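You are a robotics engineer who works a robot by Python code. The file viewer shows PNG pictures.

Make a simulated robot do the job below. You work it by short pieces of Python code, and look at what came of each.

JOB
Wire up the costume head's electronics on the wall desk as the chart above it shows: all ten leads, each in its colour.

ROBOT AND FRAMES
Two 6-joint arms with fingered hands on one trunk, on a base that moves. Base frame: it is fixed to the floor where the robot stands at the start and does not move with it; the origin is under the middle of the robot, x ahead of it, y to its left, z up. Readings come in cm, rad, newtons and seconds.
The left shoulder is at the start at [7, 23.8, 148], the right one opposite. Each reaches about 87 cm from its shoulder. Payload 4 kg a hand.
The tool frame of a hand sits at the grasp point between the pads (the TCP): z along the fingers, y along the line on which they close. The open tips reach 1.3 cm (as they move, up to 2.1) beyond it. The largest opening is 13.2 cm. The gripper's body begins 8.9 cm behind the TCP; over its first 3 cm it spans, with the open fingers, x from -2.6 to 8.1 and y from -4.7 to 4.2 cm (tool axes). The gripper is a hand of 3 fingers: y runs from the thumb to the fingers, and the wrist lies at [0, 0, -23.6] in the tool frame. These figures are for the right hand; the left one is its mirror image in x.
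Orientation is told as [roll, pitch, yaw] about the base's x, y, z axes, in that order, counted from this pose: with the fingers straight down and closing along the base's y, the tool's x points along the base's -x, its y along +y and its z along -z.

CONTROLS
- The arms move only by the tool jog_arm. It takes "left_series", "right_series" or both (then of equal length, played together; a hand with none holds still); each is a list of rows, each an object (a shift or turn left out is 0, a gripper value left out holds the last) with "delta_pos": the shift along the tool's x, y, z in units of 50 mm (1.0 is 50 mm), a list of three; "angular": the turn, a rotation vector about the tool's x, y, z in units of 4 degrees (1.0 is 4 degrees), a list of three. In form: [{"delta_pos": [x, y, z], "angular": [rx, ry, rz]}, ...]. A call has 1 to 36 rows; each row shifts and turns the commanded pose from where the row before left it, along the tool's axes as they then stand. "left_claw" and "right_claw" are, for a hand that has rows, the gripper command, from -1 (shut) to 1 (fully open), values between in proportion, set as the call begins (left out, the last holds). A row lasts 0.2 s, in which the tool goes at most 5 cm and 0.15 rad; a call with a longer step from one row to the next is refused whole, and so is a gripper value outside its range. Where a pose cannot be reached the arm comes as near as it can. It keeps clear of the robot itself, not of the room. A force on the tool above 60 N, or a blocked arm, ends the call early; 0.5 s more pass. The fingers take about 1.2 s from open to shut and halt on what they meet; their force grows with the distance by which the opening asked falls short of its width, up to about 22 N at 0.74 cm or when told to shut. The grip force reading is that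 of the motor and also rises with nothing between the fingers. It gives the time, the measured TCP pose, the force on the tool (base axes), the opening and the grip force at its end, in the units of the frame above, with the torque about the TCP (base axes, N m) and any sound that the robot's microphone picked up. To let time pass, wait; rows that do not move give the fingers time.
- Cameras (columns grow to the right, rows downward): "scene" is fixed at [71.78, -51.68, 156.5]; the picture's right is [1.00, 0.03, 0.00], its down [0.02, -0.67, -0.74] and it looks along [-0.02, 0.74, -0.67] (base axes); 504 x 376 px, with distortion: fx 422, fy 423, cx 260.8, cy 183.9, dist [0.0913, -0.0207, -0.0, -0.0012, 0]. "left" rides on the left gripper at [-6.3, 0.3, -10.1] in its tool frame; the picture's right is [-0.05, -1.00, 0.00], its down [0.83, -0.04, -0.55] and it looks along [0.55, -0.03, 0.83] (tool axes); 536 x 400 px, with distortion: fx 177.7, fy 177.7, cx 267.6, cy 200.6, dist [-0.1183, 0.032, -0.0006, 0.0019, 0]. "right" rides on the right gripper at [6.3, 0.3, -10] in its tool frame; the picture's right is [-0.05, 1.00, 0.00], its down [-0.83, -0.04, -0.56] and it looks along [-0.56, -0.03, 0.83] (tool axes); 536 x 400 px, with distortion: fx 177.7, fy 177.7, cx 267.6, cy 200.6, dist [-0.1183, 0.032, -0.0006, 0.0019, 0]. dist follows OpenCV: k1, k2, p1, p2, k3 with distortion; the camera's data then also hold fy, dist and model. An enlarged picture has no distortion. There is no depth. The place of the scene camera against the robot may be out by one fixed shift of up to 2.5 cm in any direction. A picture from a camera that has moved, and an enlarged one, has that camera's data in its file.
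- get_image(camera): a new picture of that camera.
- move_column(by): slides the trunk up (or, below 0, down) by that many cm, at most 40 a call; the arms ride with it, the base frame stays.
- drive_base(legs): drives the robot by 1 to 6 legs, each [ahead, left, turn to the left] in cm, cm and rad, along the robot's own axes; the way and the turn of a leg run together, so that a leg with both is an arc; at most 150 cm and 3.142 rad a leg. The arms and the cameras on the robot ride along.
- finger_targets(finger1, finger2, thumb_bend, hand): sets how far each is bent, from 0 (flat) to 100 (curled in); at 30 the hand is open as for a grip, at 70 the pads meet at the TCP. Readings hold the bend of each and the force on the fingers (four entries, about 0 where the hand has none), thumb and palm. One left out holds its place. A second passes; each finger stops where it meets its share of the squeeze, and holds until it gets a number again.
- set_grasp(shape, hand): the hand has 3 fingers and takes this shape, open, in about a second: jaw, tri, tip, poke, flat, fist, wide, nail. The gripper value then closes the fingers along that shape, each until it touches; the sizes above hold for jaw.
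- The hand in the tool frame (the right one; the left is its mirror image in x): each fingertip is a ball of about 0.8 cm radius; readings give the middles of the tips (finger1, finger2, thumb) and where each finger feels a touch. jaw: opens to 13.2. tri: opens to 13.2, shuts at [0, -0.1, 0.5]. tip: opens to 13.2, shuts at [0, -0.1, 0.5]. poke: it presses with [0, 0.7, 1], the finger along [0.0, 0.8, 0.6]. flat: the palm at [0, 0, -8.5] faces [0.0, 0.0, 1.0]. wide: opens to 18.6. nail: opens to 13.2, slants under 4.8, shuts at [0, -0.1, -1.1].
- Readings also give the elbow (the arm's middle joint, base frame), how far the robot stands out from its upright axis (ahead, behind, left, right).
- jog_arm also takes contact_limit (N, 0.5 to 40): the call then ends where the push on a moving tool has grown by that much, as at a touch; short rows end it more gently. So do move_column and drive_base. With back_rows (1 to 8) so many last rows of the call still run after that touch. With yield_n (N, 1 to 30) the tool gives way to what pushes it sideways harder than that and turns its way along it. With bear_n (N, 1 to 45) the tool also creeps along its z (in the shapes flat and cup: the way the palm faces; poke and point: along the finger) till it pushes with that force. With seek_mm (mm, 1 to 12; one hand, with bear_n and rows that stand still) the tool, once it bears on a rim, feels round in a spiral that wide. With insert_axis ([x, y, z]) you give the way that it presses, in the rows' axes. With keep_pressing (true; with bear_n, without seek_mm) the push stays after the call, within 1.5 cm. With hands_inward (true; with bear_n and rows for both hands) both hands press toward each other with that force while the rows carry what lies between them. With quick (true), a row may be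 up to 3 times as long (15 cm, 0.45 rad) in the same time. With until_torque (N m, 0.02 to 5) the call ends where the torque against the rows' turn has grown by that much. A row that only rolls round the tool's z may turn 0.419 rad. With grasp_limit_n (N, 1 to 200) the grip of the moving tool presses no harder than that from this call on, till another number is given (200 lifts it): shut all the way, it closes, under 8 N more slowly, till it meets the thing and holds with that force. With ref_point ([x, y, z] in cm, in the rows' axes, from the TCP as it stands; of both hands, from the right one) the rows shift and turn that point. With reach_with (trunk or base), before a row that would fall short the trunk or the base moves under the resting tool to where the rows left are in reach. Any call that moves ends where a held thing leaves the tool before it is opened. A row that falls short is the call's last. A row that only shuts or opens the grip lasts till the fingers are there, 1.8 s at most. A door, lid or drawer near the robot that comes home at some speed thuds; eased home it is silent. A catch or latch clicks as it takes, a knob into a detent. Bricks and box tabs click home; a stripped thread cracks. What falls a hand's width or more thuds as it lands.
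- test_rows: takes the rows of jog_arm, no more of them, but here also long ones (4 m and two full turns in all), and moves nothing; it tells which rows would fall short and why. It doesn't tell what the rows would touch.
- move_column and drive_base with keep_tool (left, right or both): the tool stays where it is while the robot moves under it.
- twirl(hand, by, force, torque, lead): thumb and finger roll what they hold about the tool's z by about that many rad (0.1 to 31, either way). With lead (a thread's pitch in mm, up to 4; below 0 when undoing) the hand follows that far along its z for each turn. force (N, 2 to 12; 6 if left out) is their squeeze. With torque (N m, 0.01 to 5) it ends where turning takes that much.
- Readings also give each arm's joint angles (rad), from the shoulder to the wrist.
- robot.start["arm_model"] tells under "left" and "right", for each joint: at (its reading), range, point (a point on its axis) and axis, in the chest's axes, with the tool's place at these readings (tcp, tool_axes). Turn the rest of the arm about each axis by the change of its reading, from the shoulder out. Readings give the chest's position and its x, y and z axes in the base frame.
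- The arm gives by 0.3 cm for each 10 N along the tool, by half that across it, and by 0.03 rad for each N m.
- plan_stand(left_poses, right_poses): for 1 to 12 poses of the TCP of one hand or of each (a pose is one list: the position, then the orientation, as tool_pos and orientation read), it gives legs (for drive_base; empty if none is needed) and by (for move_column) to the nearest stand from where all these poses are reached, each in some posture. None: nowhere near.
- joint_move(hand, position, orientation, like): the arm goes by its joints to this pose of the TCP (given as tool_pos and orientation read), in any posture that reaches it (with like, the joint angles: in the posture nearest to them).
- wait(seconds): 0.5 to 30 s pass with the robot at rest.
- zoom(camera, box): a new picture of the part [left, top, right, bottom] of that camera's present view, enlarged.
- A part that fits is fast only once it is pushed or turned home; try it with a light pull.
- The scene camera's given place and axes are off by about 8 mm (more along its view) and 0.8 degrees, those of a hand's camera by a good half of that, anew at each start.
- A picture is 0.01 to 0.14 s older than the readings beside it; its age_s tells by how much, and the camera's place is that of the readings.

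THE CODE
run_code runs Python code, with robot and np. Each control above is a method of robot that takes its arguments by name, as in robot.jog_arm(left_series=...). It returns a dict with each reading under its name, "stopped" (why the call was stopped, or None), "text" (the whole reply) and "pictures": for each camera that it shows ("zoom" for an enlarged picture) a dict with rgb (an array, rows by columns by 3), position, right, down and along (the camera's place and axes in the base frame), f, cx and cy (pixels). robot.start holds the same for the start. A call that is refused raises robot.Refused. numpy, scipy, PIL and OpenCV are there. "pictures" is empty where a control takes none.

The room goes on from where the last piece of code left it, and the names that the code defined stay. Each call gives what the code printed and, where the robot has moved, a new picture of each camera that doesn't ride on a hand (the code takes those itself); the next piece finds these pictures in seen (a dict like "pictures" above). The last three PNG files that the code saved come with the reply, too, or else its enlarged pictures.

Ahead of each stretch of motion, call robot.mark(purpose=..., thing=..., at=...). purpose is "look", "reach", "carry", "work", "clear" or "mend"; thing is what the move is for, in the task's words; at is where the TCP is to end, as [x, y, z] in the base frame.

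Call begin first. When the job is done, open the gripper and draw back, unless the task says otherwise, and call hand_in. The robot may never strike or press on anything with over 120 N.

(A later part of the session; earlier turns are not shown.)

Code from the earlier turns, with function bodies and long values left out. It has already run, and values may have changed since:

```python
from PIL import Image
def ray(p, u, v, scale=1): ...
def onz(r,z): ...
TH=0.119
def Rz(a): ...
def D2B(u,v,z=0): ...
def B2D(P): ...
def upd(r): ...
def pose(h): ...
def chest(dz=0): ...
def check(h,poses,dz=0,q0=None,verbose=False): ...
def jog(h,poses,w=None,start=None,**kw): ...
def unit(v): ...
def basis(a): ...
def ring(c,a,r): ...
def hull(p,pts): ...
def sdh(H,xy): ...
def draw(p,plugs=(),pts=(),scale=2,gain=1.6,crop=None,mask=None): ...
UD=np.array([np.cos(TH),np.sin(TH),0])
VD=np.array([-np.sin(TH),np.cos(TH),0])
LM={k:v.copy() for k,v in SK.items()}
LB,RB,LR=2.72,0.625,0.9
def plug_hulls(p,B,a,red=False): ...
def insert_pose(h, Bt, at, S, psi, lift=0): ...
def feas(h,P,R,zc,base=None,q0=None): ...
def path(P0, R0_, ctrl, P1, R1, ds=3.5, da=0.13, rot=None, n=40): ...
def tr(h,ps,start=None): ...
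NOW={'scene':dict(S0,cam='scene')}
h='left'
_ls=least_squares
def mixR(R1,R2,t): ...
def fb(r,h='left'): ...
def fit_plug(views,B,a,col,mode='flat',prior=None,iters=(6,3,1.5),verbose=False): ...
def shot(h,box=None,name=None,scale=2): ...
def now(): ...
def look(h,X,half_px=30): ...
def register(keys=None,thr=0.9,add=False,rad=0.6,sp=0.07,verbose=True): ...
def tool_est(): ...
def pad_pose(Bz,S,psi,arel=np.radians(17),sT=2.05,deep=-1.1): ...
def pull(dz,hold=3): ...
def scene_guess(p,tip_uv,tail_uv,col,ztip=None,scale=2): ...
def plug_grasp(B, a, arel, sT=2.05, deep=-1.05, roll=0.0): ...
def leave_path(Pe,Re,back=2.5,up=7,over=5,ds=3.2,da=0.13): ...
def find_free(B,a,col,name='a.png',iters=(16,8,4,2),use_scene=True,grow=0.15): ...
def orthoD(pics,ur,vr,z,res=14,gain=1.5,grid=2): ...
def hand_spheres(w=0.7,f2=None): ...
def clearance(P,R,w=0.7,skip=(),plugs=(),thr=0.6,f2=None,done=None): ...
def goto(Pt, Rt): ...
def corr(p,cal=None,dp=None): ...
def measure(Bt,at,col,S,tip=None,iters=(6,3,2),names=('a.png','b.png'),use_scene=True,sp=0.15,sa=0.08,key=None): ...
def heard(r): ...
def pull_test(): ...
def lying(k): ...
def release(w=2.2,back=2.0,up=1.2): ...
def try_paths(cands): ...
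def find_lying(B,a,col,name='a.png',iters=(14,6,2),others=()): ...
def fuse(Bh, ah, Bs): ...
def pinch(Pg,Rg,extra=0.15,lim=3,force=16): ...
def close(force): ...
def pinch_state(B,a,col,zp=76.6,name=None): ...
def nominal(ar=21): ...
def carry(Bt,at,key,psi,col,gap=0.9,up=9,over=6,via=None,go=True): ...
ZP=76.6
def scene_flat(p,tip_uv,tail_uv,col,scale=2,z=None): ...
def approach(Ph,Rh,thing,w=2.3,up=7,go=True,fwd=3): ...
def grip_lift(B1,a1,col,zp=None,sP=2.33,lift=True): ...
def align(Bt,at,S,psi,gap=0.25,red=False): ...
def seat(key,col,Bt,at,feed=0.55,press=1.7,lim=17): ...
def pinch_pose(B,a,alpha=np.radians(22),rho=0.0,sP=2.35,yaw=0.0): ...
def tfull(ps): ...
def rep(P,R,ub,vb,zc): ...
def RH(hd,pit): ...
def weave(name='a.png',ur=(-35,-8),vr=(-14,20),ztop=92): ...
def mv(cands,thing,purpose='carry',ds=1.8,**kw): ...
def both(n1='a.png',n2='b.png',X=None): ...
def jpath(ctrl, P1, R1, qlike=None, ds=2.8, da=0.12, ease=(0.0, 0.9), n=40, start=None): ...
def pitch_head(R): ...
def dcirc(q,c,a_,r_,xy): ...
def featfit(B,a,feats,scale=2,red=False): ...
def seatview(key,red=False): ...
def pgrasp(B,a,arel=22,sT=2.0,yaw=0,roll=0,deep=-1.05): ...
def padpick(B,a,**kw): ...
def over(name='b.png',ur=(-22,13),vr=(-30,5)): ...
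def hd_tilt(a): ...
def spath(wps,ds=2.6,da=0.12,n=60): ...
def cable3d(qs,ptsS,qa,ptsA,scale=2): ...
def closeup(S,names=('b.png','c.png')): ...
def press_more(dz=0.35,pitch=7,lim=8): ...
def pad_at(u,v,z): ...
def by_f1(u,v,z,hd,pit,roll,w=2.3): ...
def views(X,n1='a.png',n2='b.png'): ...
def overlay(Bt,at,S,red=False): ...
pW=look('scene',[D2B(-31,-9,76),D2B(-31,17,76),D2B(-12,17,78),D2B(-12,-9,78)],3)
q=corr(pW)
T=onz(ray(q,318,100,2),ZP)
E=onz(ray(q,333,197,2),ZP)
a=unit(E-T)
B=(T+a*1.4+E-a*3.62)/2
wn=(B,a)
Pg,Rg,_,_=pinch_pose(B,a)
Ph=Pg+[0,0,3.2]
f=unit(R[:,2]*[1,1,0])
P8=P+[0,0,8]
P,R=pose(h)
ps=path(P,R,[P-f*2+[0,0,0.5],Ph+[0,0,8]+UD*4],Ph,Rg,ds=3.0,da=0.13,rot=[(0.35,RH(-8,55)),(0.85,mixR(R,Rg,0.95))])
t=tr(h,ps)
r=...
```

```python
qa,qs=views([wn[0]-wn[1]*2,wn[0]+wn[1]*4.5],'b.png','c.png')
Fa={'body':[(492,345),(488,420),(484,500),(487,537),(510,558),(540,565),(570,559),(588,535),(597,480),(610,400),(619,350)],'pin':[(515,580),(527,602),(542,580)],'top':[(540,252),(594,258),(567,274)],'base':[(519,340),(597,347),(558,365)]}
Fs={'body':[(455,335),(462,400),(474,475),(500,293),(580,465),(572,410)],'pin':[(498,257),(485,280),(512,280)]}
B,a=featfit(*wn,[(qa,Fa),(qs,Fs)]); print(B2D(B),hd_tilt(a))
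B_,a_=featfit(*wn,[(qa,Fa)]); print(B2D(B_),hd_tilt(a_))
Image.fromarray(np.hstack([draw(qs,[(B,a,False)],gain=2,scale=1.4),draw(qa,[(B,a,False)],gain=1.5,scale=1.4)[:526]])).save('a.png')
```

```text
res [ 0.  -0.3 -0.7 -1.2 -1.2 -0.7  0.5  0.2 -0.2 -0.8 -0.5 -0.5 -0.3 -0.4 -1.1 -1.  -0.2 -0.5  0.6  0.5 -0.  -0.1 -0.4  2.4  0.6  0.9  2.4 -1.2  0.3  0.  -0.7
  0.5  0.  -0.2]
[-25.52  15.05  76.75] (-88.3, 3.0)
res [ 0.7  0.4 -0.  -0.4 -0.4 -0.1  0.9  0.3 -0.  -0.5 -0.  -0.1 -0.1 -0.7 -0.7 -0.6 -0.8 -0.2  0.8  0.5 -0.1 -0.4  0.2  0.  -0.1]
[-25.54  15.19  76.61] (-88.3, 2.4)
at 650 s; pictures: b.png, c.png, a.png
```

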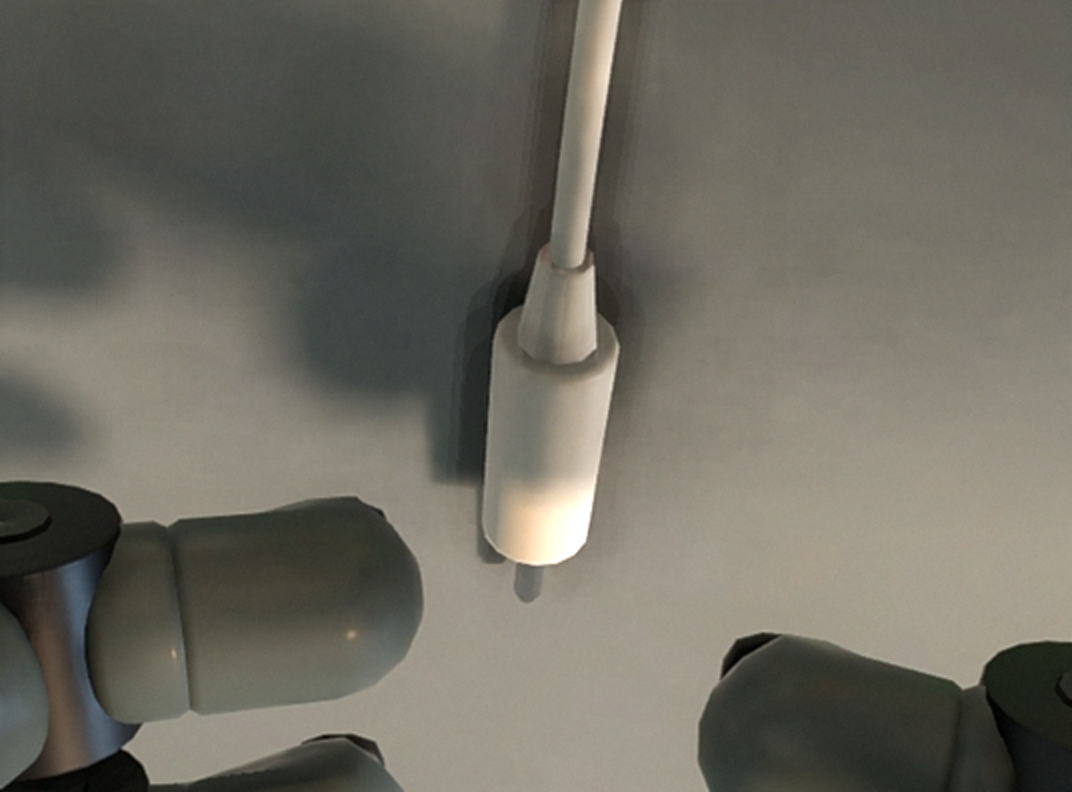

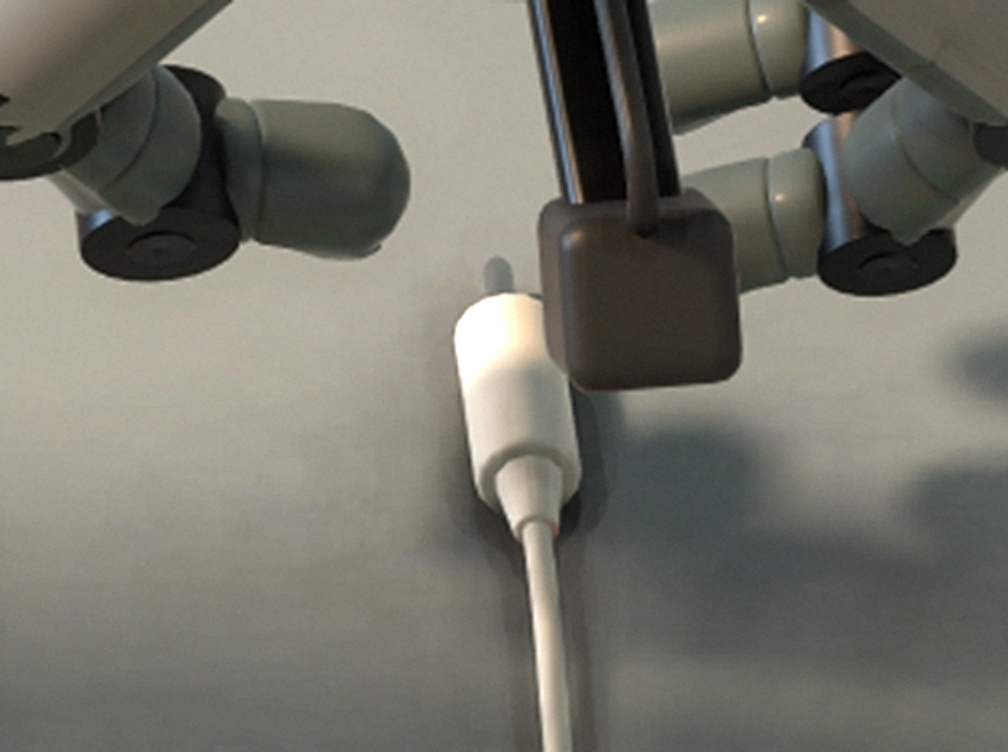

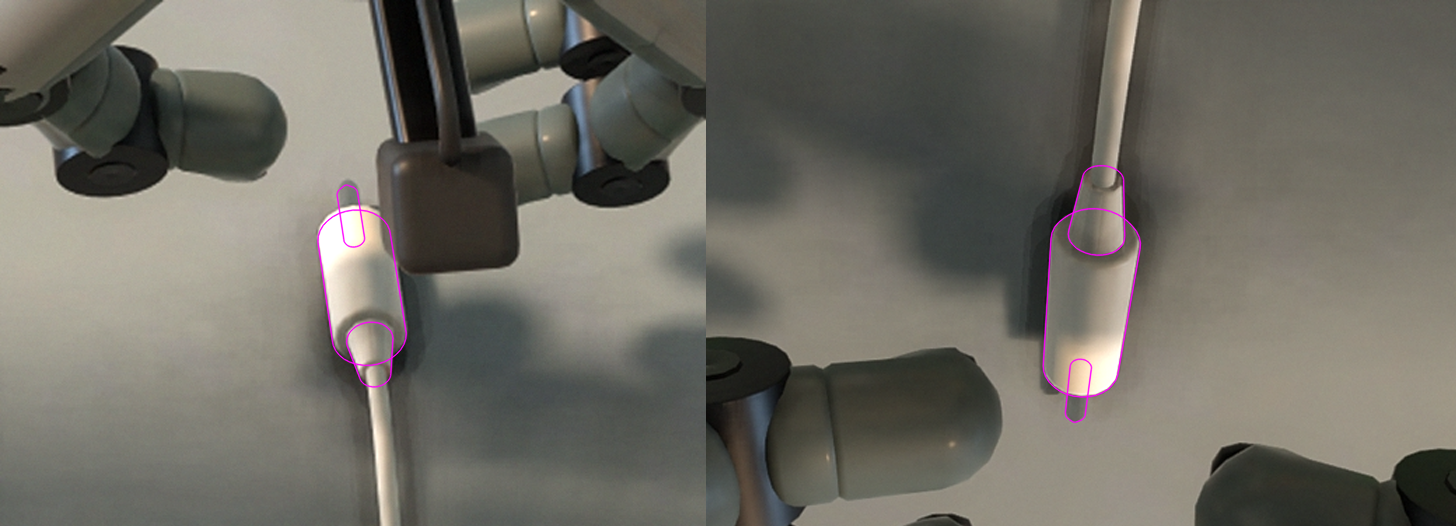

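```python
from scipy.ndimage import gaussian_filter, map_coordinates
_fit_colour=globals().get('_fit_colour',fit_plug)
def contour_samples(H,step):
    E=np.roll(H,-1,0)-H; L=np.linalg.norm(E,axis=1); S=np.r_[0,np.cumsum(L)]; t=np.arange(0,S[-1],step); i=np.searchsorted(S,t,side='right')-1
    X=H[i]+E[i]*((t-S[i])/np.maximum(L[i],1e-9))[:,None]; N=np.stack([E[i,1],-E[i,0]],1)/np.maximum(L[i],1e-9)[:,None]
    N*=np.sign(((X-H.mean(0))*N).sum(1))[:,None]; return X,N
def fit_edge(views,B,a,mode='flat',prior=None,iters=(6,3,1.5)):
    B=np.array(B,float); a=unit(a); gs=[np.log(np.asarray(p['rgb']).astype(np.float32).mean(2)+12) for p,_ in views]
    wids=[w for w in iters for _ in (0,1)]+[1.5]
    for wid in wids:
        e,f=basis(a); C=B+a*LB/2; data=[]
        def unpack(x):
            if mode=='flat': c=C+[x[0],x[1],0]; aa=Rz(x[2]/2)@a
            else: c=C+x[:3]; aa=unit(a+e*x[3]/2+f*x[4]/2)
            return c-aa*LB/2,aa
        for (p,om),g in zip(views,gs):
            Hs=plug_hulls(p,B,a); px=p['f']/((C-p['position'])@p['along']); rng=max(2.5,(0.03+0.025*wid)*px); G=gaussian_filter(g,max(0.8,0.012*px))
            cab=hull(p,np.vstack([ring(B+a*(LB+LR),a,0.22),ring(B+a*(LB+LR+1.5),a,0.6)]))
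            for j,H in enumerate(Hs):
                X,N=contour_samples(H,0.07*px); ok=(X>rng+2).all(1)&(X[:,0]<g.shape[1]-rng-3)&(X[:,1]<g.shape[0]-rng-3)
                for j2,H2 in enumerate(Hs):
                    if j2!=j: ok&=sdh(H2,X)>(0.12*px if j==2 else 0.03*px)
                if j==1: ok&=sdh(cab,X)>0.02*px
                X,N=X[ok],N[ok]
                if om is not None and len(X): k=~om[np.round(X[:,1]).astype(int),np.round(X[:,0]).astype(int)]; X,N=X[k],N[k]
                if not len(X): continue
                s=np.arange(-rng,rng+0.01,0.25); Q=X[:,None]+N[:,None]*s[None,:,None]; I=map_coordinates(G,[Q[...,1],Q[...,0]],order=1); D=-np.gradient(I,s,axis=1)
                if j==2: D=np.abs(D)*0.7
                else: D=np.where(D>0,D,-D*0.5)
                sc=D*np.exp(-0.5*(s/(0.8*rng))**2); m=sc.argmax(1); st=D[np.arange(len(X)),m]*max(1.0,0.015*px)
                w=np.clip(st/0.06,0,1)*((m>0)&(m<len(s)-1)); k=w>0.25
                data.append((p,j,(X+N*s[m][:,None])[k],w[k]/max(0.025*px,0.7)))
        def res(x):
            b,aa=unpack(x); o=[]; cache={}
            for p,j,Y,w in data:
                if id(p) not in cache: cache[id(p)]=plug_hulls(p,b,aa)
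                if len(Y): o.append(sdh(cache[id(p)][j],Y)*w*0.5)
            if prior is not None: o.append(prior(b,aa))
            return np.concatenate(o)
        n=3 if mode=='flat' else 5
        s_=_ls(res,np.zeros(n),loss='cauchy',f_scale=max(0.5,wid*0.2),max_nfev=15,x_scale=0.1,jac=lambda x:np.stack([(res(x+np.eye(n)[i]*2e-3)-res(x-np.eye(n)[i]*2e-3))/4e-3 for i in range(n)],1))
        B,a=unpack(s_.x)
    NOW['edges']=data
    return B,a,float(np.median(np.abs(s_.fun)))
def fit_plug(views,B,a,col,mode='flat',prior=None,iters=(6,3,1.5),verbose=False):
    if col=='white': return fit_edge(views,B,a,mode,prior,iters)
    return _fit_colour(views,B,a,col,mode,prior,iters,verbose)
(wn2,)=find_lying(*wn,'white')
B,a=wn2; B=B+VD*0.3+UD*0.15
(wn3,)=find_lying(B,Rz(0.1)@a,'white',name=None)
```

```text
white [-25.53  15.22  76.6 ] moved [-0.05 -0.23] heading -88.5 e 0.13
white [-25.53  15.22  76.6 ] moved [-0.15 -0.3 ] heading -88.5 e 0.11
at 650 s; pictures: a.png
```

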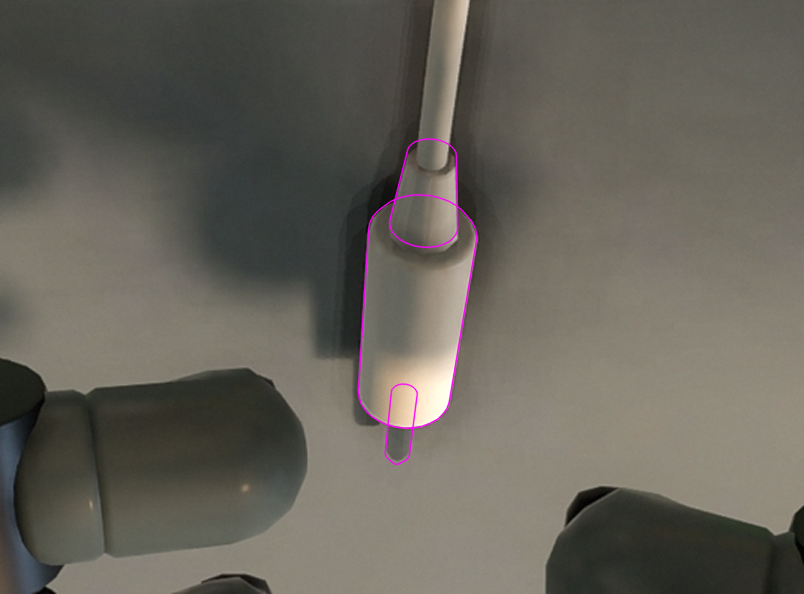

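```python
B,a=wn2
Pg,Rg,Bt,at=pinch_pose(B,a,sP=2.3)
r=pinch(Pg,Rg,extra=0.5,lim=2.5)
B1,a1,s_,l_=pinch_state(B,a,'white',name='a.png')
```

```text
t 653.0 stop None P [63.58, 36.47, 76.23] F [1.3, 0.1, 2.6] w 2.35 gf 0.0 bend [69.0, 68.0, 52.0] ff [1.8, 0.0, 0.0, 0.0, 0.0, 0.1] tips [[-1.18, 1.91, -1.09], [1.17, 2.03, -1.07], [0.04, -2.08, -1.24]] touch [[-1.63, 1.41, -0.33], None, None]
pose err [-0.1   0.04 -0.27]
white [-25.58  15.22  76.6 ] moved [-0.04 -0.  ] heading -88.6 e 0.14
pinch at s 2.16 lat -0.03 dz -0.32
at 653 s; pictures: scene, a.png
```

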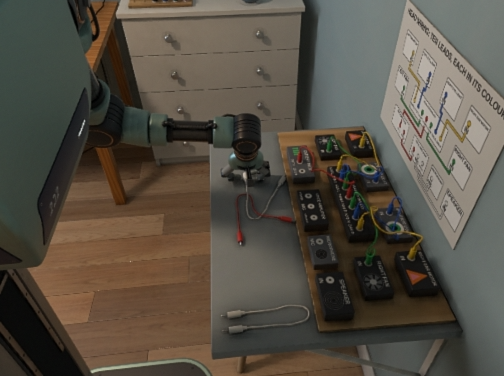

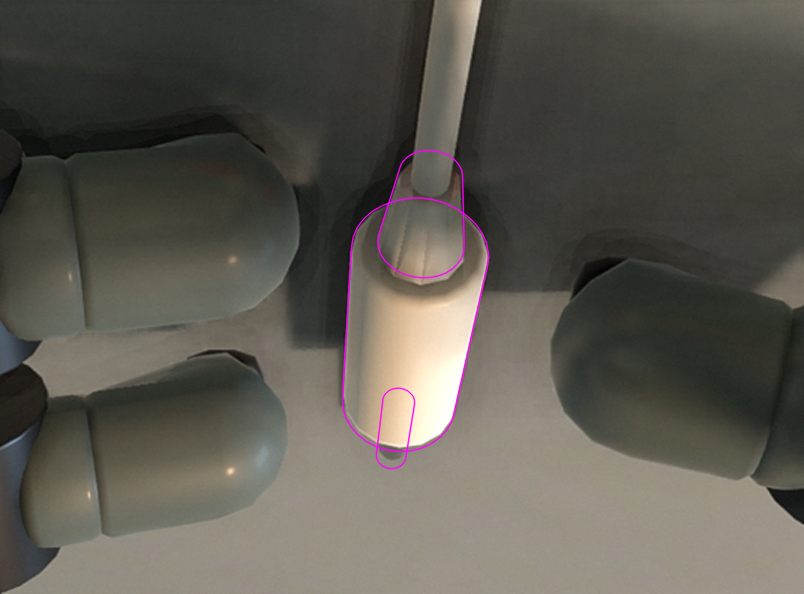

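```python
r=grip_lift(B1,a1,'white',sP=2.28)
P,R=tool_est(); Bt=np.array([1.6,0.0,0.35]); at=unit(np.array([-0.9,-0.05,-0.42]))
B2,a2=find_free(P+R@Bt,R@at,'white',iters=(12,6,3,2))
P,R=tool_est(); Bt,at=R.T@(B2-P),R.T@a2; print('tool',Bt,at)
```

```text
white [-25.58  15.22  76.6 ] moved [-0.    0.01] heading -88.5 e 0.15
pinch at s 2.17 lat -0.03 dz -0.32
t 654.3 stop None P [63.65, 36.43, 76.44] F [0.76, 0.13, 1.62] w 0.51 gf 13.3 bend [74.0, 74.0, 58.0] ff [2.8, 1.0, 0.1, 0.1, 2.4, 0.0] tips [[-1.15, 1.04, -1.08], [1.21, 1.0, -1.0], [0.03, -1.37, -1.05]] touch [[-1.19, 0.4, -0.39], [0.71, 0.4, -0.29], [0.06, -0.72, -0.55]]
t 655.6 stop None P [63.7, 36.59, 78.79] F [-0.4, 0.1, -0.8] w 0.51 gf 9.8 bend [74.0, 74.0, 89.0] ff [3.9, 4.6, 0.0, 0.0, 8.7, 0.1] tips [[-1.15, 1.04, -1.08], [1.12, 1.01, -1.1], [0.01, -1.29, -1.13]] touch [[-0.72, 0.39, -0.51], [0.65, 0.38, -0.27], [0.1, -0.69, -0.44]]
plug [-25.7   15.43  79.01] heading -88.4 tilt 7.2 tip z 78.83 e 0.18
tool [ 1.69 -0.23  0.47] [-0.87  0.   -0.49]
at 656 s; pictures: scene, a.png
```

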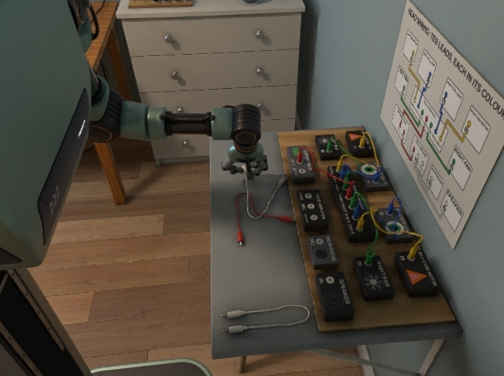

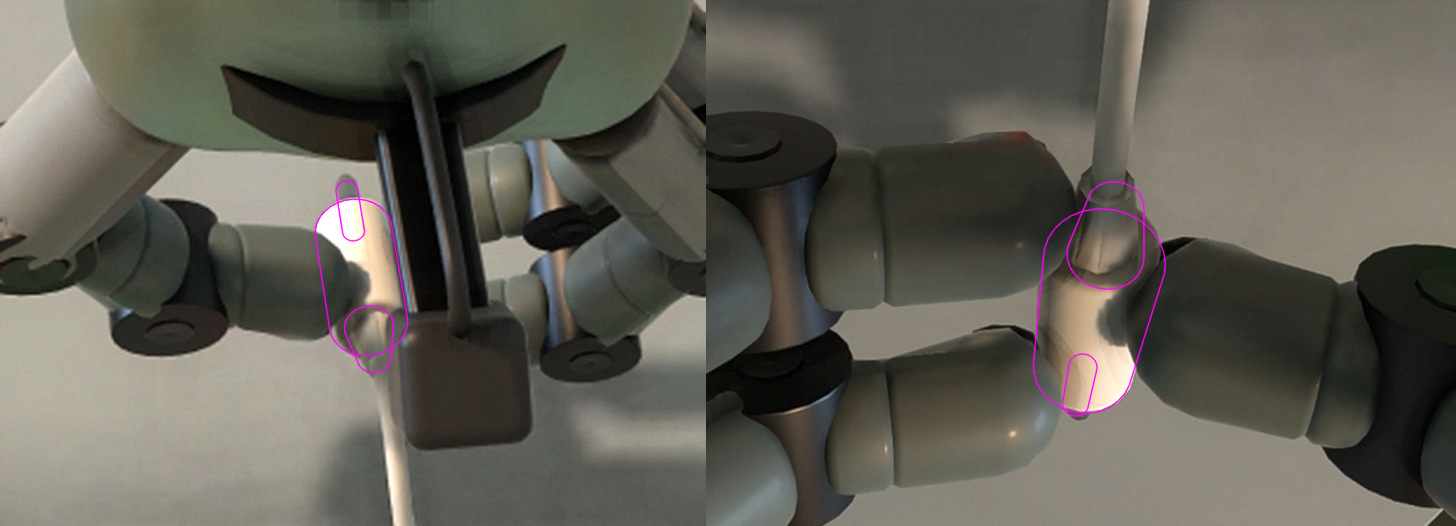

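```python
P,R=pose(h); print(pitch_head(R))
wps=[(D2B(-25.5,10.5,86),RH(-75,95)),(D2B(-25,4,93),RH(-45,78)),(D2B(-25,-1,96),RH(-20,70))]
ps=spath(wps,ds=2.2); print(len(ps),tr(h,ps),check(h,ps))
check(h,ps,verbose=True)
for k,ps_ in (('AMPM',0),('AMPM',-10),('MIC',0),('MIC',-10),('MIC',10)):
    for zc in (129,133.4):
        Pi,Ri=insert_pose(h,Bt,at,LM[k],TH+np.radians(ps_)); s=feas(h,Pi,Ri,zc); print(k,ps_,zc,s[0].round(2),round(s[1],2))
```

```text
(68, -88)
13 every row is in reach (np.float64(0.0), np.float64(0.098), np.float64(0.19), array([-0.46,  1.14,  0.  ,  2.41,  0.82, -1.24,  2.  ]))
[63.71 35.83 80.75] [-0.19  0.51  0.    1.8   0.19 -1.64  0.19] 0.0 0.37
[63.75 35.03 82.69] [-0.19  0.59  0.    1.85  0.36 -1.67  0.3 ] 0.0 0.34
[63.84 34.14 84.59] [-0.2   0.68  0.    1.9   0.53 -1.68  0.41] 0.0 0.33
[64.   33.15 86.36] [-0.22  0.77  0.    1.94  0.68 -1.66  0.54] 0.0 0.35
[64.2  32.13 87.87] [-0.24  0.84  0.    1.99  0.79 -1.61  0.69] 0.0 0.39
[64.45 30.99 89.3 ] [-0.27  0.92  0.    2.03  0.89 -1.55  0.85] 0.0 0.46
[64.72 29.75 90.63] [-0.31  1.    0.    2.08  0.97 -1.47  1.01] 0.0 0.43
[64.99 28.41 91.87] [-0.35  1.09  0.    2.13  1.04 -1.36  1.17] 0.0 0.38
[65.24 26.99 92.99] [-0.4   1.2   0.    2.18  1.09 -1.24  1.35] 0.0 0.33
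[65.42 25.78 93.81] [-0.45  1.26  0.    2.24  1.06 -1.16  1.54] 0.0 0.27
[65.58 24.55 94.57] [-0.47  1.28  0.    2.3   1.   -1.13  1.73] 0.0 0.21
[65.72 23.28 95.3 ] [-0.47  1.24  0.    2.36  0.91 -1.15  1.89] 0.0 0.15
[65.85 22.01 96.  ] [-0.46  1.14  0.    2.41  0.82 -1.24  2.  ] 0.0 0.1
AMPM 0 129 [-0.33  0.22  0.    1.82  0.09 -0.43  1.71] 0.0
AMPM 0 133.4 [-0.29  0.18  0.    1.65  0.13 -0.3   1.63] 0.0
AMPM -10 129 [-0.32  0.34  0.    1.78  0.55 -0.41  1.32] 0.0
AMPM -10 133.4 [-0.28  0.29  0.    1.61  0.75 -0.31  1.05] 0.0
MIC 0 129 [-0.32 -0.18  0.    1.81 -0.09 -0.43  1.48] 0.0
MIC 0 133.4 [-0.29 -0.15  0.    1.64 -0.13 -0.29  1.55] 0.0
MIC -10 129 [-0.31 -0.06  0.    1.81  0.3  -0.48  1.16] 0.0
MIC -10 133.4 [-0.28 -0.05  0.    1.64  0.41 -0.35  1.05] 0.0
MIC 10 129 [-0.31 -0.3   0.    1.78 -0.55 -0.41  1.87] 0.0
MIC 10 133.4 [-0.28 -0.25  0.    1.61 -0.74 -0.31  2.13] 0.0
at 656 s; pictures: scene
```

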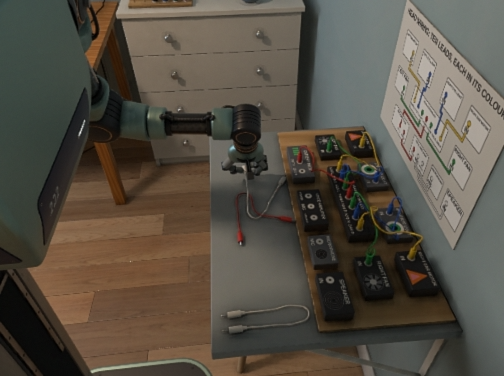

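```python
wps=[(D2B(-25.5,10.5,86),RH(-75,100)),(D2B(-24.5,4,93),RH(-45,85)),(D2B(-24,-1,96),RH(-20,76))]
ps=spath(wps,ds=2.0); t=tr(h,ps); print(len(ps),t,check(h,ps))
robot.mark(purpose='carry',thing='white lead, drawn up out of the red one, plug to amplifier MIC',at=insert_pose(h,Bt,at,LM['AMPM'],TH)[0].tolist())
if 'short' not in t:
    r=jog(h,ps); fb(r)
def deskview(name='a.png',vr=(-22,17),top=100):
    p=look('scene',[D2B(-33,vr[0],76),D2B(-33,vr[1],76),D2B(-8,vr[1],80),D2B(-8,vr[0],80),D2B(-22,(vr[0]+vr[1])/2,top)],3); Image.fromarray(draw(corr(p),gain=2,scale=2)).save(name); return p
pz=deskview(); Image.fromarray(draw(corr(now()),gain=1.5,scale=2)).save('b.png')
```

```text
13 every row is in reach (np.float64(0.0), np.float64(0.167), np.float64(0.16), array([-0.24,  0.81,  0.  ,  2.35,  0.78, -1.64,  1.77]))
t 658.8 stop None P [66.54, 22.0, 95.95] F [0.3, -0.2, 0.1] w 0.46 gf 9.5 bend [74.0, 74.0, 58.0] ff [4.4, 4.5, 0.0, 0.1, 8.8, 0.0] tips [[-1.15, 1.04, -1.08], [1.13, 0.98, -1.2], [0.01, -1.29, -1.13]] touch [[-0.75, 0.47, -0.52], [0.69, 0.42, -0.25], [0.12, -0.75, -0.35]]
at 659 s; pictures: scene, a.png, b.png
```

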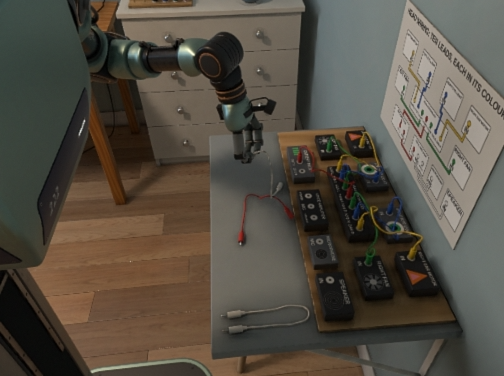

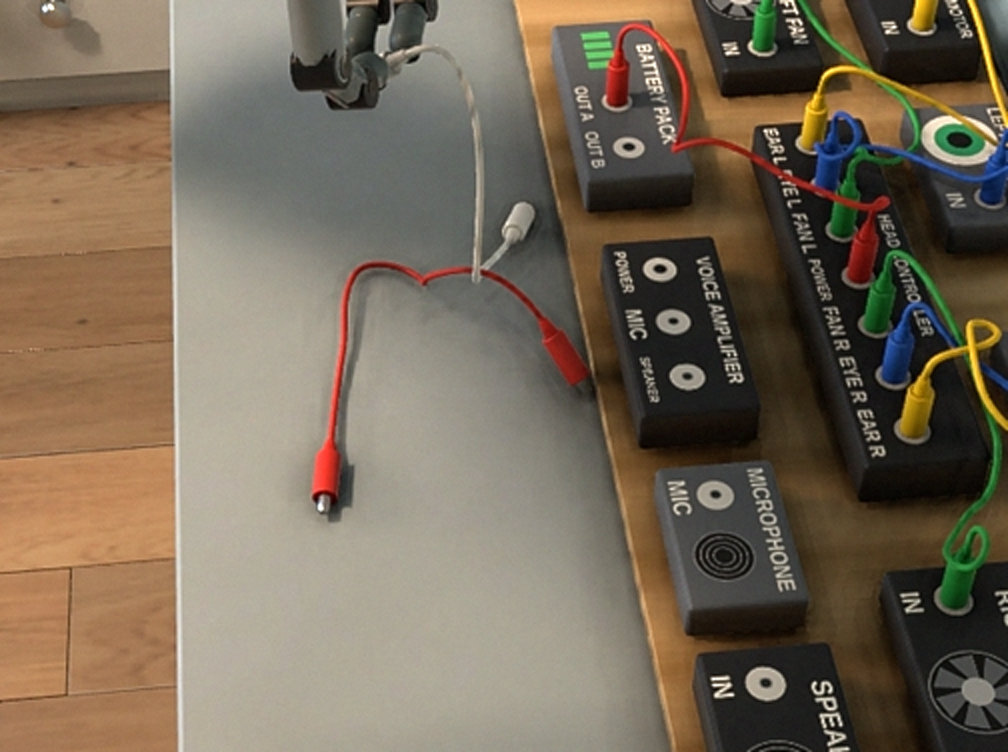

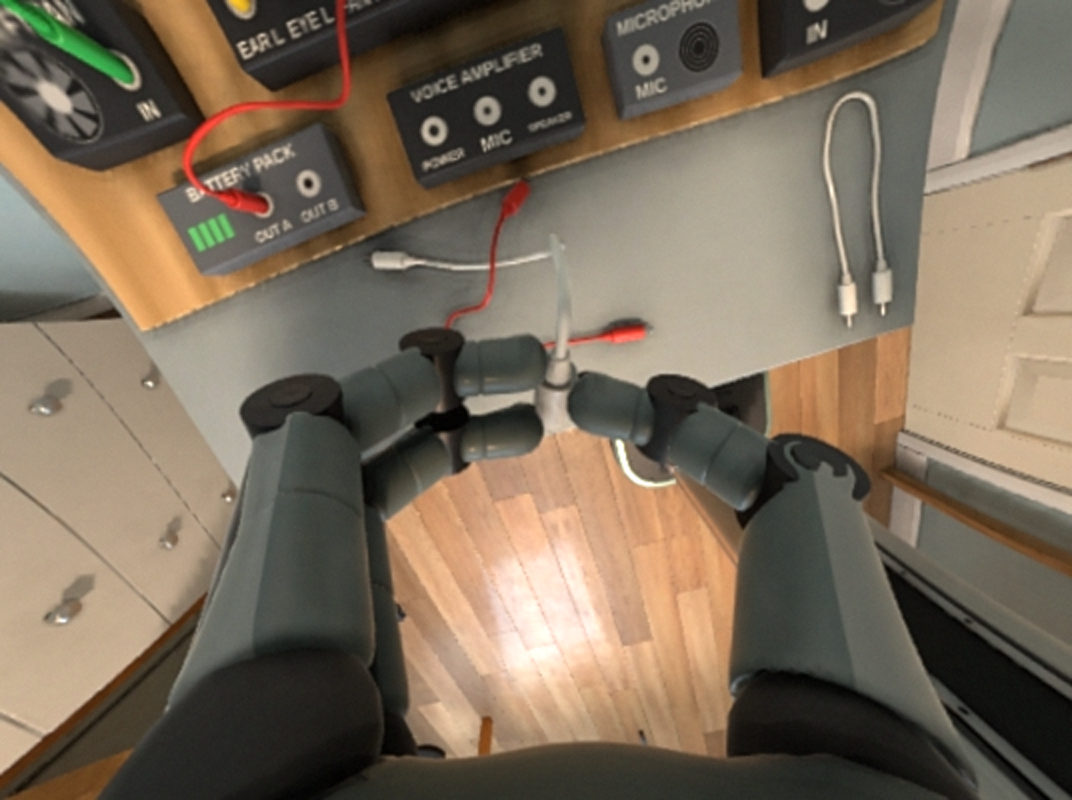

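```python
r=upd(robot.move_column(by=11.5)); fb(r); print(chest()[0])
pz=deskview(top=104); Image.fromarray(draw(corr(now()),gain=1.5,scale=2)).save('b.png')
```

```text
t 661.2 stop None P [66.61, 22.01, 107.56] F [-0.5, 0.0, 0.3] w 0.46 gf 9.6 bend [74.0, 74.0, 58.0] ff [4.3, 4.5, 0.0, 0.0, 8.9, 0.0] tips [[-1.15, 1.04, -1.08], [1.13, 0.98, -1.2], [0.01, -1.29, -1.13]] touch [[-0.68, 0.37, -0.48], [0.65, 0.32, -0.31], [0.17, -0.76, -0.42]]
[ 33.64 -12.48 144.88]
at 663 s; pictures: scene, a.png, b.png
```

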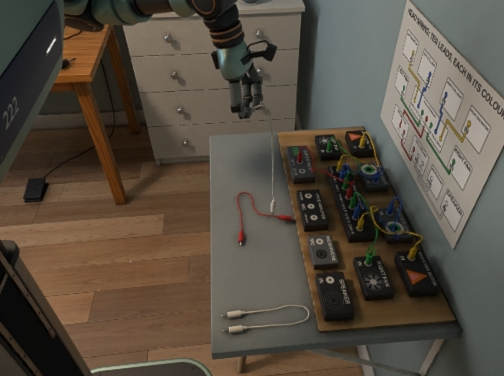

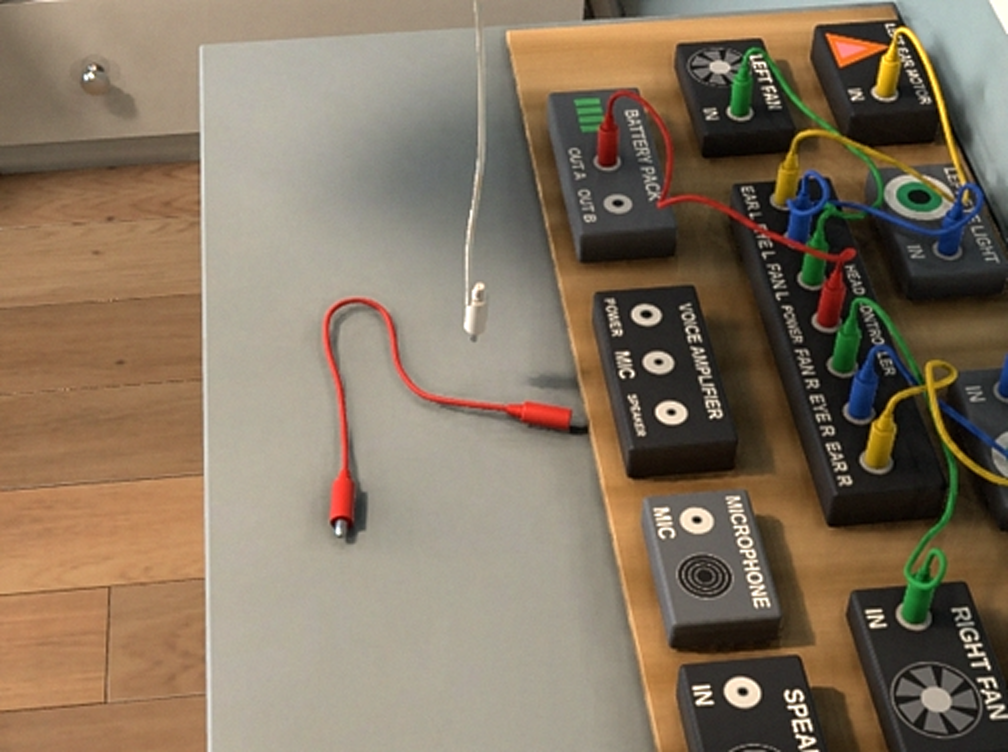

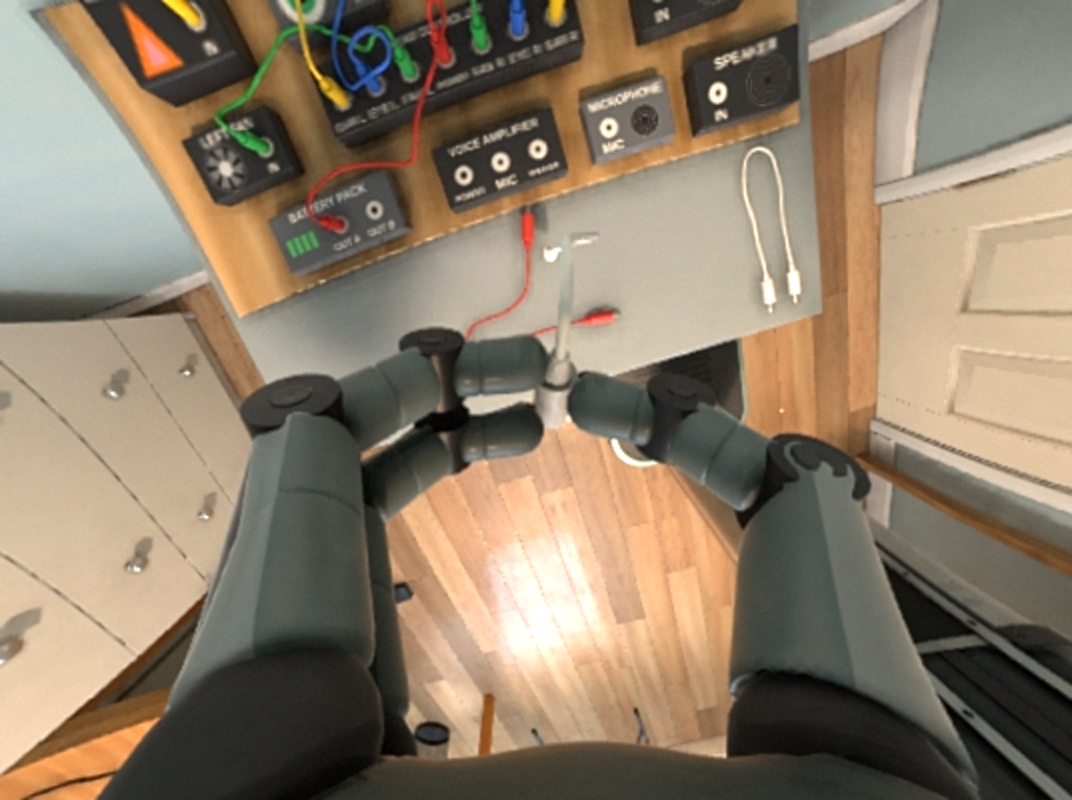

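```python
q=corr(pz); qa=corr(now())
def tri(r1,r2):
    (o1,d1),(o2,d2)=r1,r2; t=np.linalg.lstsq(np.stack([d1,-d2],1),o2-o1,rcond=None)[0]; A,B=o1+d1*t[0],o2+d2*t[1]; return (A+B)/2,np.linalg.norm(A-B)
X,e=tri(ray(q,474,318,2),ray(qa,551,254,2)); print(B2D(X),e,B2D(pose(h)[0]))
pa=look('left',[X-[0,0,3],X+[0,0,3]-VD*5,X+VD*2],10); ps_=look('scene',[X-[0,0,3],X+[0,0,10]-VD*5,X+VD*2],10)
Image.fromarray(draw(corr(pa),gain=1.4,scale=2)).save('a.png'); Image.fromarray(draw(corr(ps_),gain=1.8,scale=2)).save('b.png')
```

```text
[-20.19  -3.83  85.83] 0.6746458031952476 [-24.25  -1.09 107.56]
at 664 s; pictures: a.png, b.png
```

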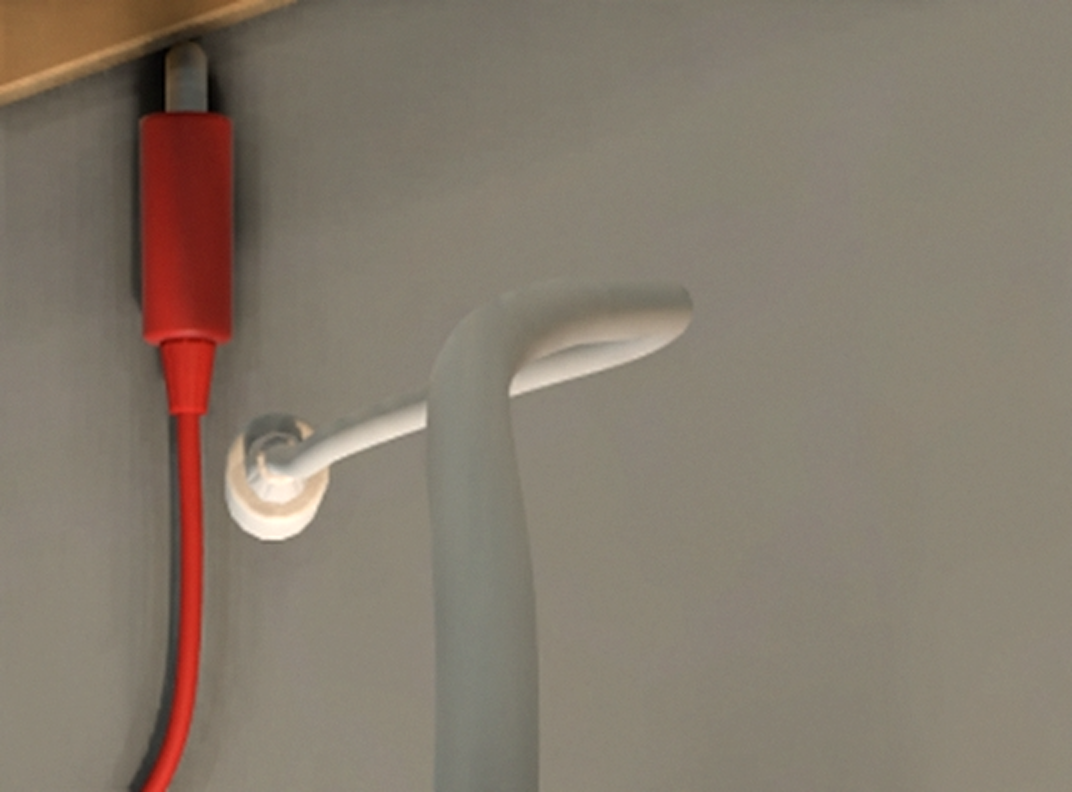

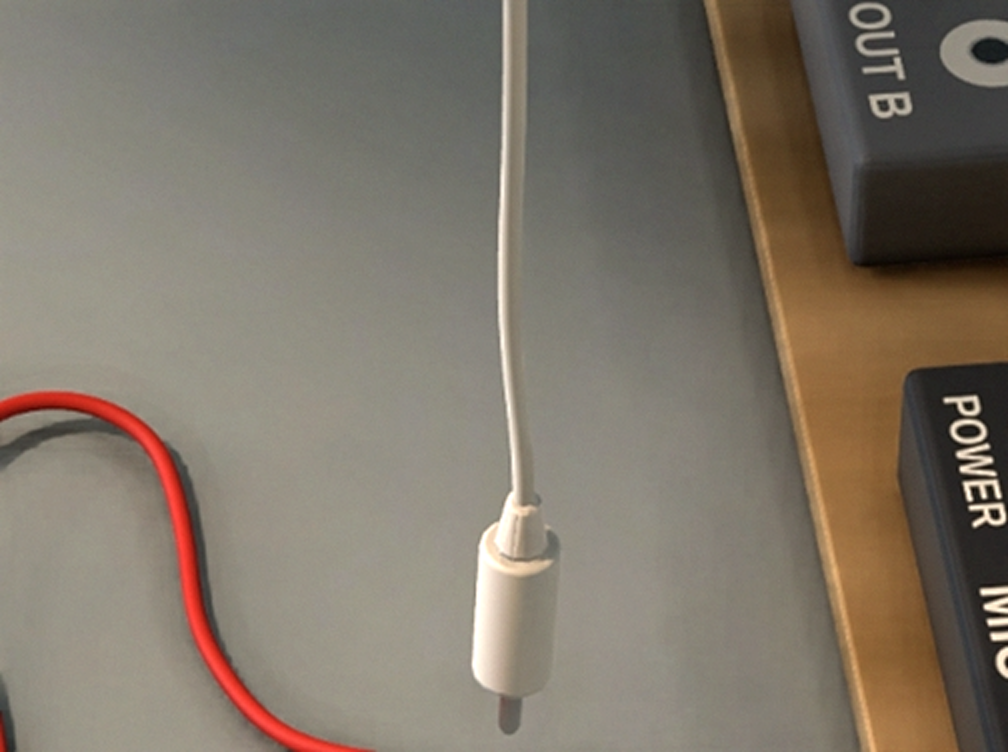

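```python
X,e=tri(ray(corr(ps_),517,620,2),ray(corr(pa),275,490,2)); print(B2D(X),e)
ps2=look('scene',[X-[0,0,3],X+[0,0,10]-VD*5,X+VD*2],10); pa2=look('left',[X-[0,0,3],X+[0,0,3]-VD*5,X+VD*2],10)
Image.fromarray(np.hstack([draw(corr(ps2),pts=[X],gain=1.8,scale=1),draw(corr(pa2),pts=[X],gain=1.4,scale=1)[:376]])).save('a.png')
print(robot.wait.__doc__ if hasattr(robot.wait,'__doc__') else '')
```

```text
[-19.74  -2.88  81.56] 0.05599829578145181
None
at 664 s; pictures: a.png
```

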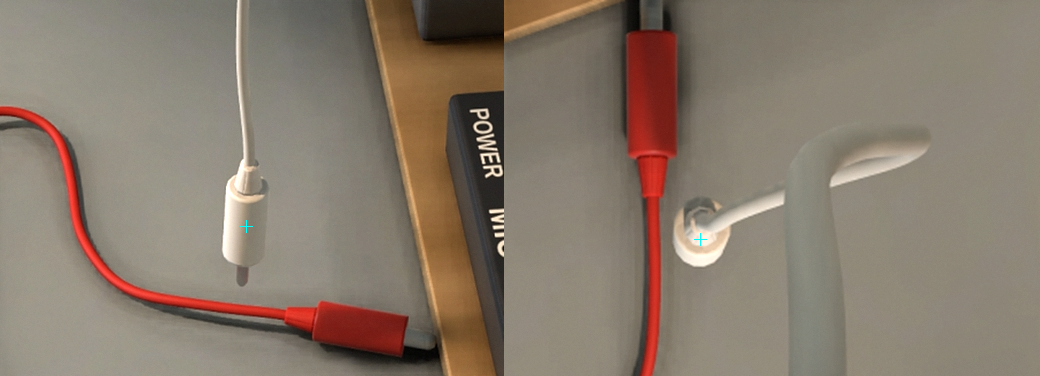

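```python
Bt,at=measure(Bt,at,'white',LM['AMPM'],use_scene=False,names=None,iters=(8,4,2),sp=0.2,sa=0.1) if False else (Bt,at)
P,R=tool_est(); B2,a2=find_free(P+R@Bt,R@at,'white',iters=(8,4,2)); P,R=tool_est(); print('tool',R.T@(B2-P),R.T@a2)
psi=TH+np.radians(-8)
Pi,Ri=insert_pose(h,Bt,at,LM['AMPM'],psi,lift=1.4+1.2)
for pit,hd in ((76,-20),(88,-20),(95,-25)):
    wps=[(D2B(-27.5,-10,107),None),(D2B(-29,-16,104.6),RH(hd,pit)),(D2B(-25.5,-14,101.5),None),(D2B(-19.5,-9.5,98),RH(-15,60)),(Pi+[0,0,11.5],Ri)]
    ps=spath(wps,ds=1.8); print(len(ps),tr(h,ps),check(h,ps))
```

```text
plug [-25.67  -0.75 106.54] heading -21.2 tilt 47.5 tip z 105.50 e 0.11
tool [ 1.64 -0.2   0.65] [-0.84 -0.01 -0.55]
24 left hand would fall short: row 7, 8, 9 (row 7: the arm would meet the robot's body; short by 1.7 cm and 0.0 rad; another posture of the arm reaches the last pose; with reach_with the robot looks for a place from which the rows are in reach) (np.float64(1.57), np.float64(0.0), np.float64(0.2), array([-0.31,  0.3 ,  0.  ,  1.72,  0.51, -0.36,  1.32]))
24 left hand would fall short: row 4, 5, 6, 7, 8, 9 (row 4: joint 5 at its end (1 is at the shoulder); short by 2.0 cm and 0.035 rad; another posture of the arm reaches the last pose; with reach_with the robot looks for a place from which the rows are in reach) (np.float64(2.19), np.float64(0.0), np.float64(0.47), array([-0.31,  0.3 ,  0.  ,  1.72,  0.51, -0.36,  1.32]))
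24 left hand would fall short: row 3, 4, 5, 6, 7, 8, 9 (row 3: joint 5 at its end (1 is at the shoulder); short by 1.2 cm and 0.035 rad; another posture of the arm reaches the last pose; with reach_with the robot looks for a place from which the rows are in reach) (np.float64(3.51), np.float64(0.0), np.float64(0.84), array([-0.31,  0.3 ,  0.  ,  1.72,  0.51, -0.36,  1.32]))
at 664 s; pictures: scene, a.png
```

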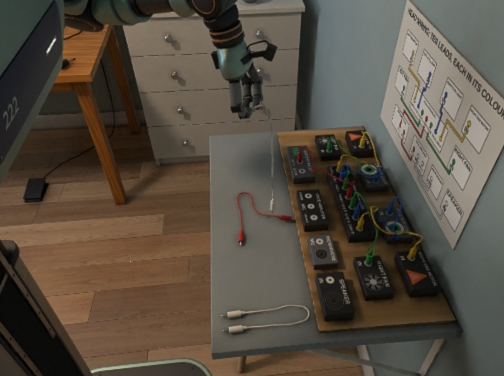

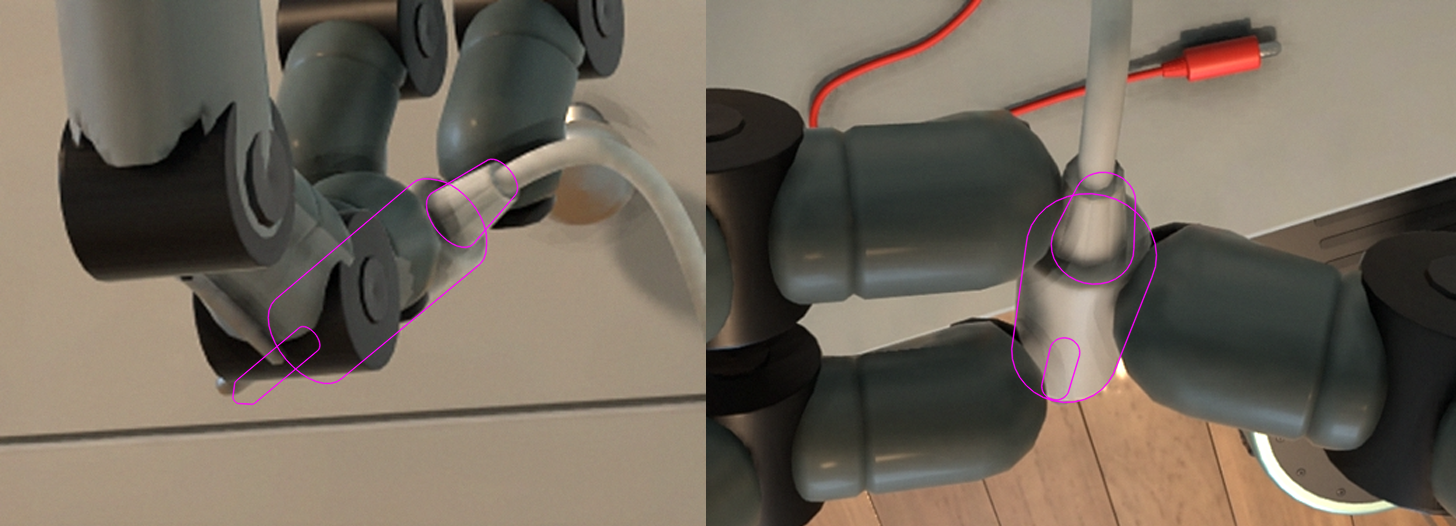

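```python
for pit,hd in ((68,-35),(62,-45),(70,-50),(60,-60)):
    tgt=D2B(-24.8,-18.3,104.4)-Rz(TH+np.radians(hd))@[4.8,0,0]
    d=B2D(tgt)
    wps=[((P+tgt)/2+[0,0,0.9],None),(tgt,RH(hd,pit)),(D2B(d[0]+3.5,d[1]+2.5,101.2),None),(D2B(-18.5,-7.5,97.8),RH(hd/2-4,52)),(Pi+[0,0,11.5],Ri)]
    ps=spath(wps,ds=1.8); print(d,len(ps),tr(h,ps),check(h,ps))
```

```text
[-28.73 -15.55 104.4 ] 24 left hand would fall short: row 8, 9 (row 8: the arm would meet the robot's body; short by 0.8 cm and 0.017 rad; another posture of the arm reaches the last pose; with reach_with the robot looks for a place from which the rows are in reach) (np.float64(0.0), np.float64(0.003), np.float64(0.16), array([-0.31,  0.3 ,  0.  ,  1.72,  0.51, -0.36,  1.32]))
[-28.19 -14.91 104.4 ] 23 every row is in reach (np.float64(0.0), np.float64(0.016), np.float64(0.13), array([-0.31,  0.3 ,  0.  ,  1.72,  0.51, -0.36,  1.32]))
[-27.89 -14.62 104.4 ] 22 every row is in reach (np.float64(0.0), np.float64(0.057), np.float64(0.15), array([-0.31,  0.3 ,  0.  ,  1.72,  0.51, -0.36,  1.32]))
[-27.2  -14.14 104.4 ] 22 every row is in reach (np.float64(0.0), np.float64(0.081), np.float64(0.15), array([-0.31,  0.3 ,  0.  ,  1.72,  0.51, -0.36,  1.32]))
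at 664 s; pictures: scene
```

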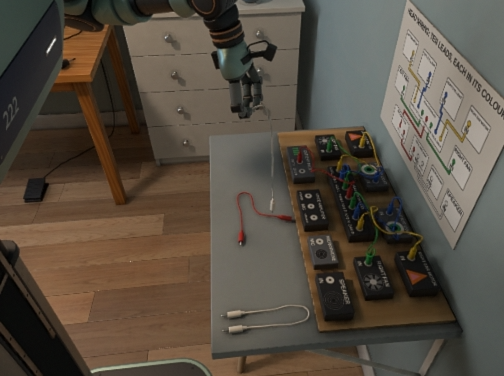

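```python
pit,hd=70,-48
tgt=D2B(-24.8,-18.3,104.4)-Rz(TH+np.radians(hd))@[4.8,0,0]; d=B2D(tgt); P,R=pose(h)
wps=[((P+tgt)/2+[0,0,1.0],None),(tgt,RH(hd,pit)),(D2B(d[0]+3.2,d[1]+2.3,101.0),None),(D2B(-18.5,-7.5,96.8),RH(hd/2-4,52))]
ps=spath(wps,ds=1.5); t=tr(h,ps); print(len(ps),t)
if 'short' not in t:
    r=jog(h,ps); fb(r)
pz=deskview(vr=(-26,8),top=96); Image.fromarray(draw(corr(now()),gain=1.5,scale=2)).save('b.png')
```

```text
20 every row is in reach
t 668.5 stop None P [73.11, 16.43, 96.84] F [-0.4, 0.0, -1.1] w 0.4 gf 9.9 bend [74.0, 74.0, 58.0] ff [4.6, 3.8, 0.0, 0.1, 8.1, 0.0] tips [[-1.2, 0.89, -1.08], [1.13, 0.98, -1.2], [0.01, -1.29, -1.13]] touch [[-0.69, 0.39, -0.46], [0.71, 0.28, -0.29], [-0.05, -0.65, -0.43]]
at 669 s; pictures: scene, a.png, b.png
```

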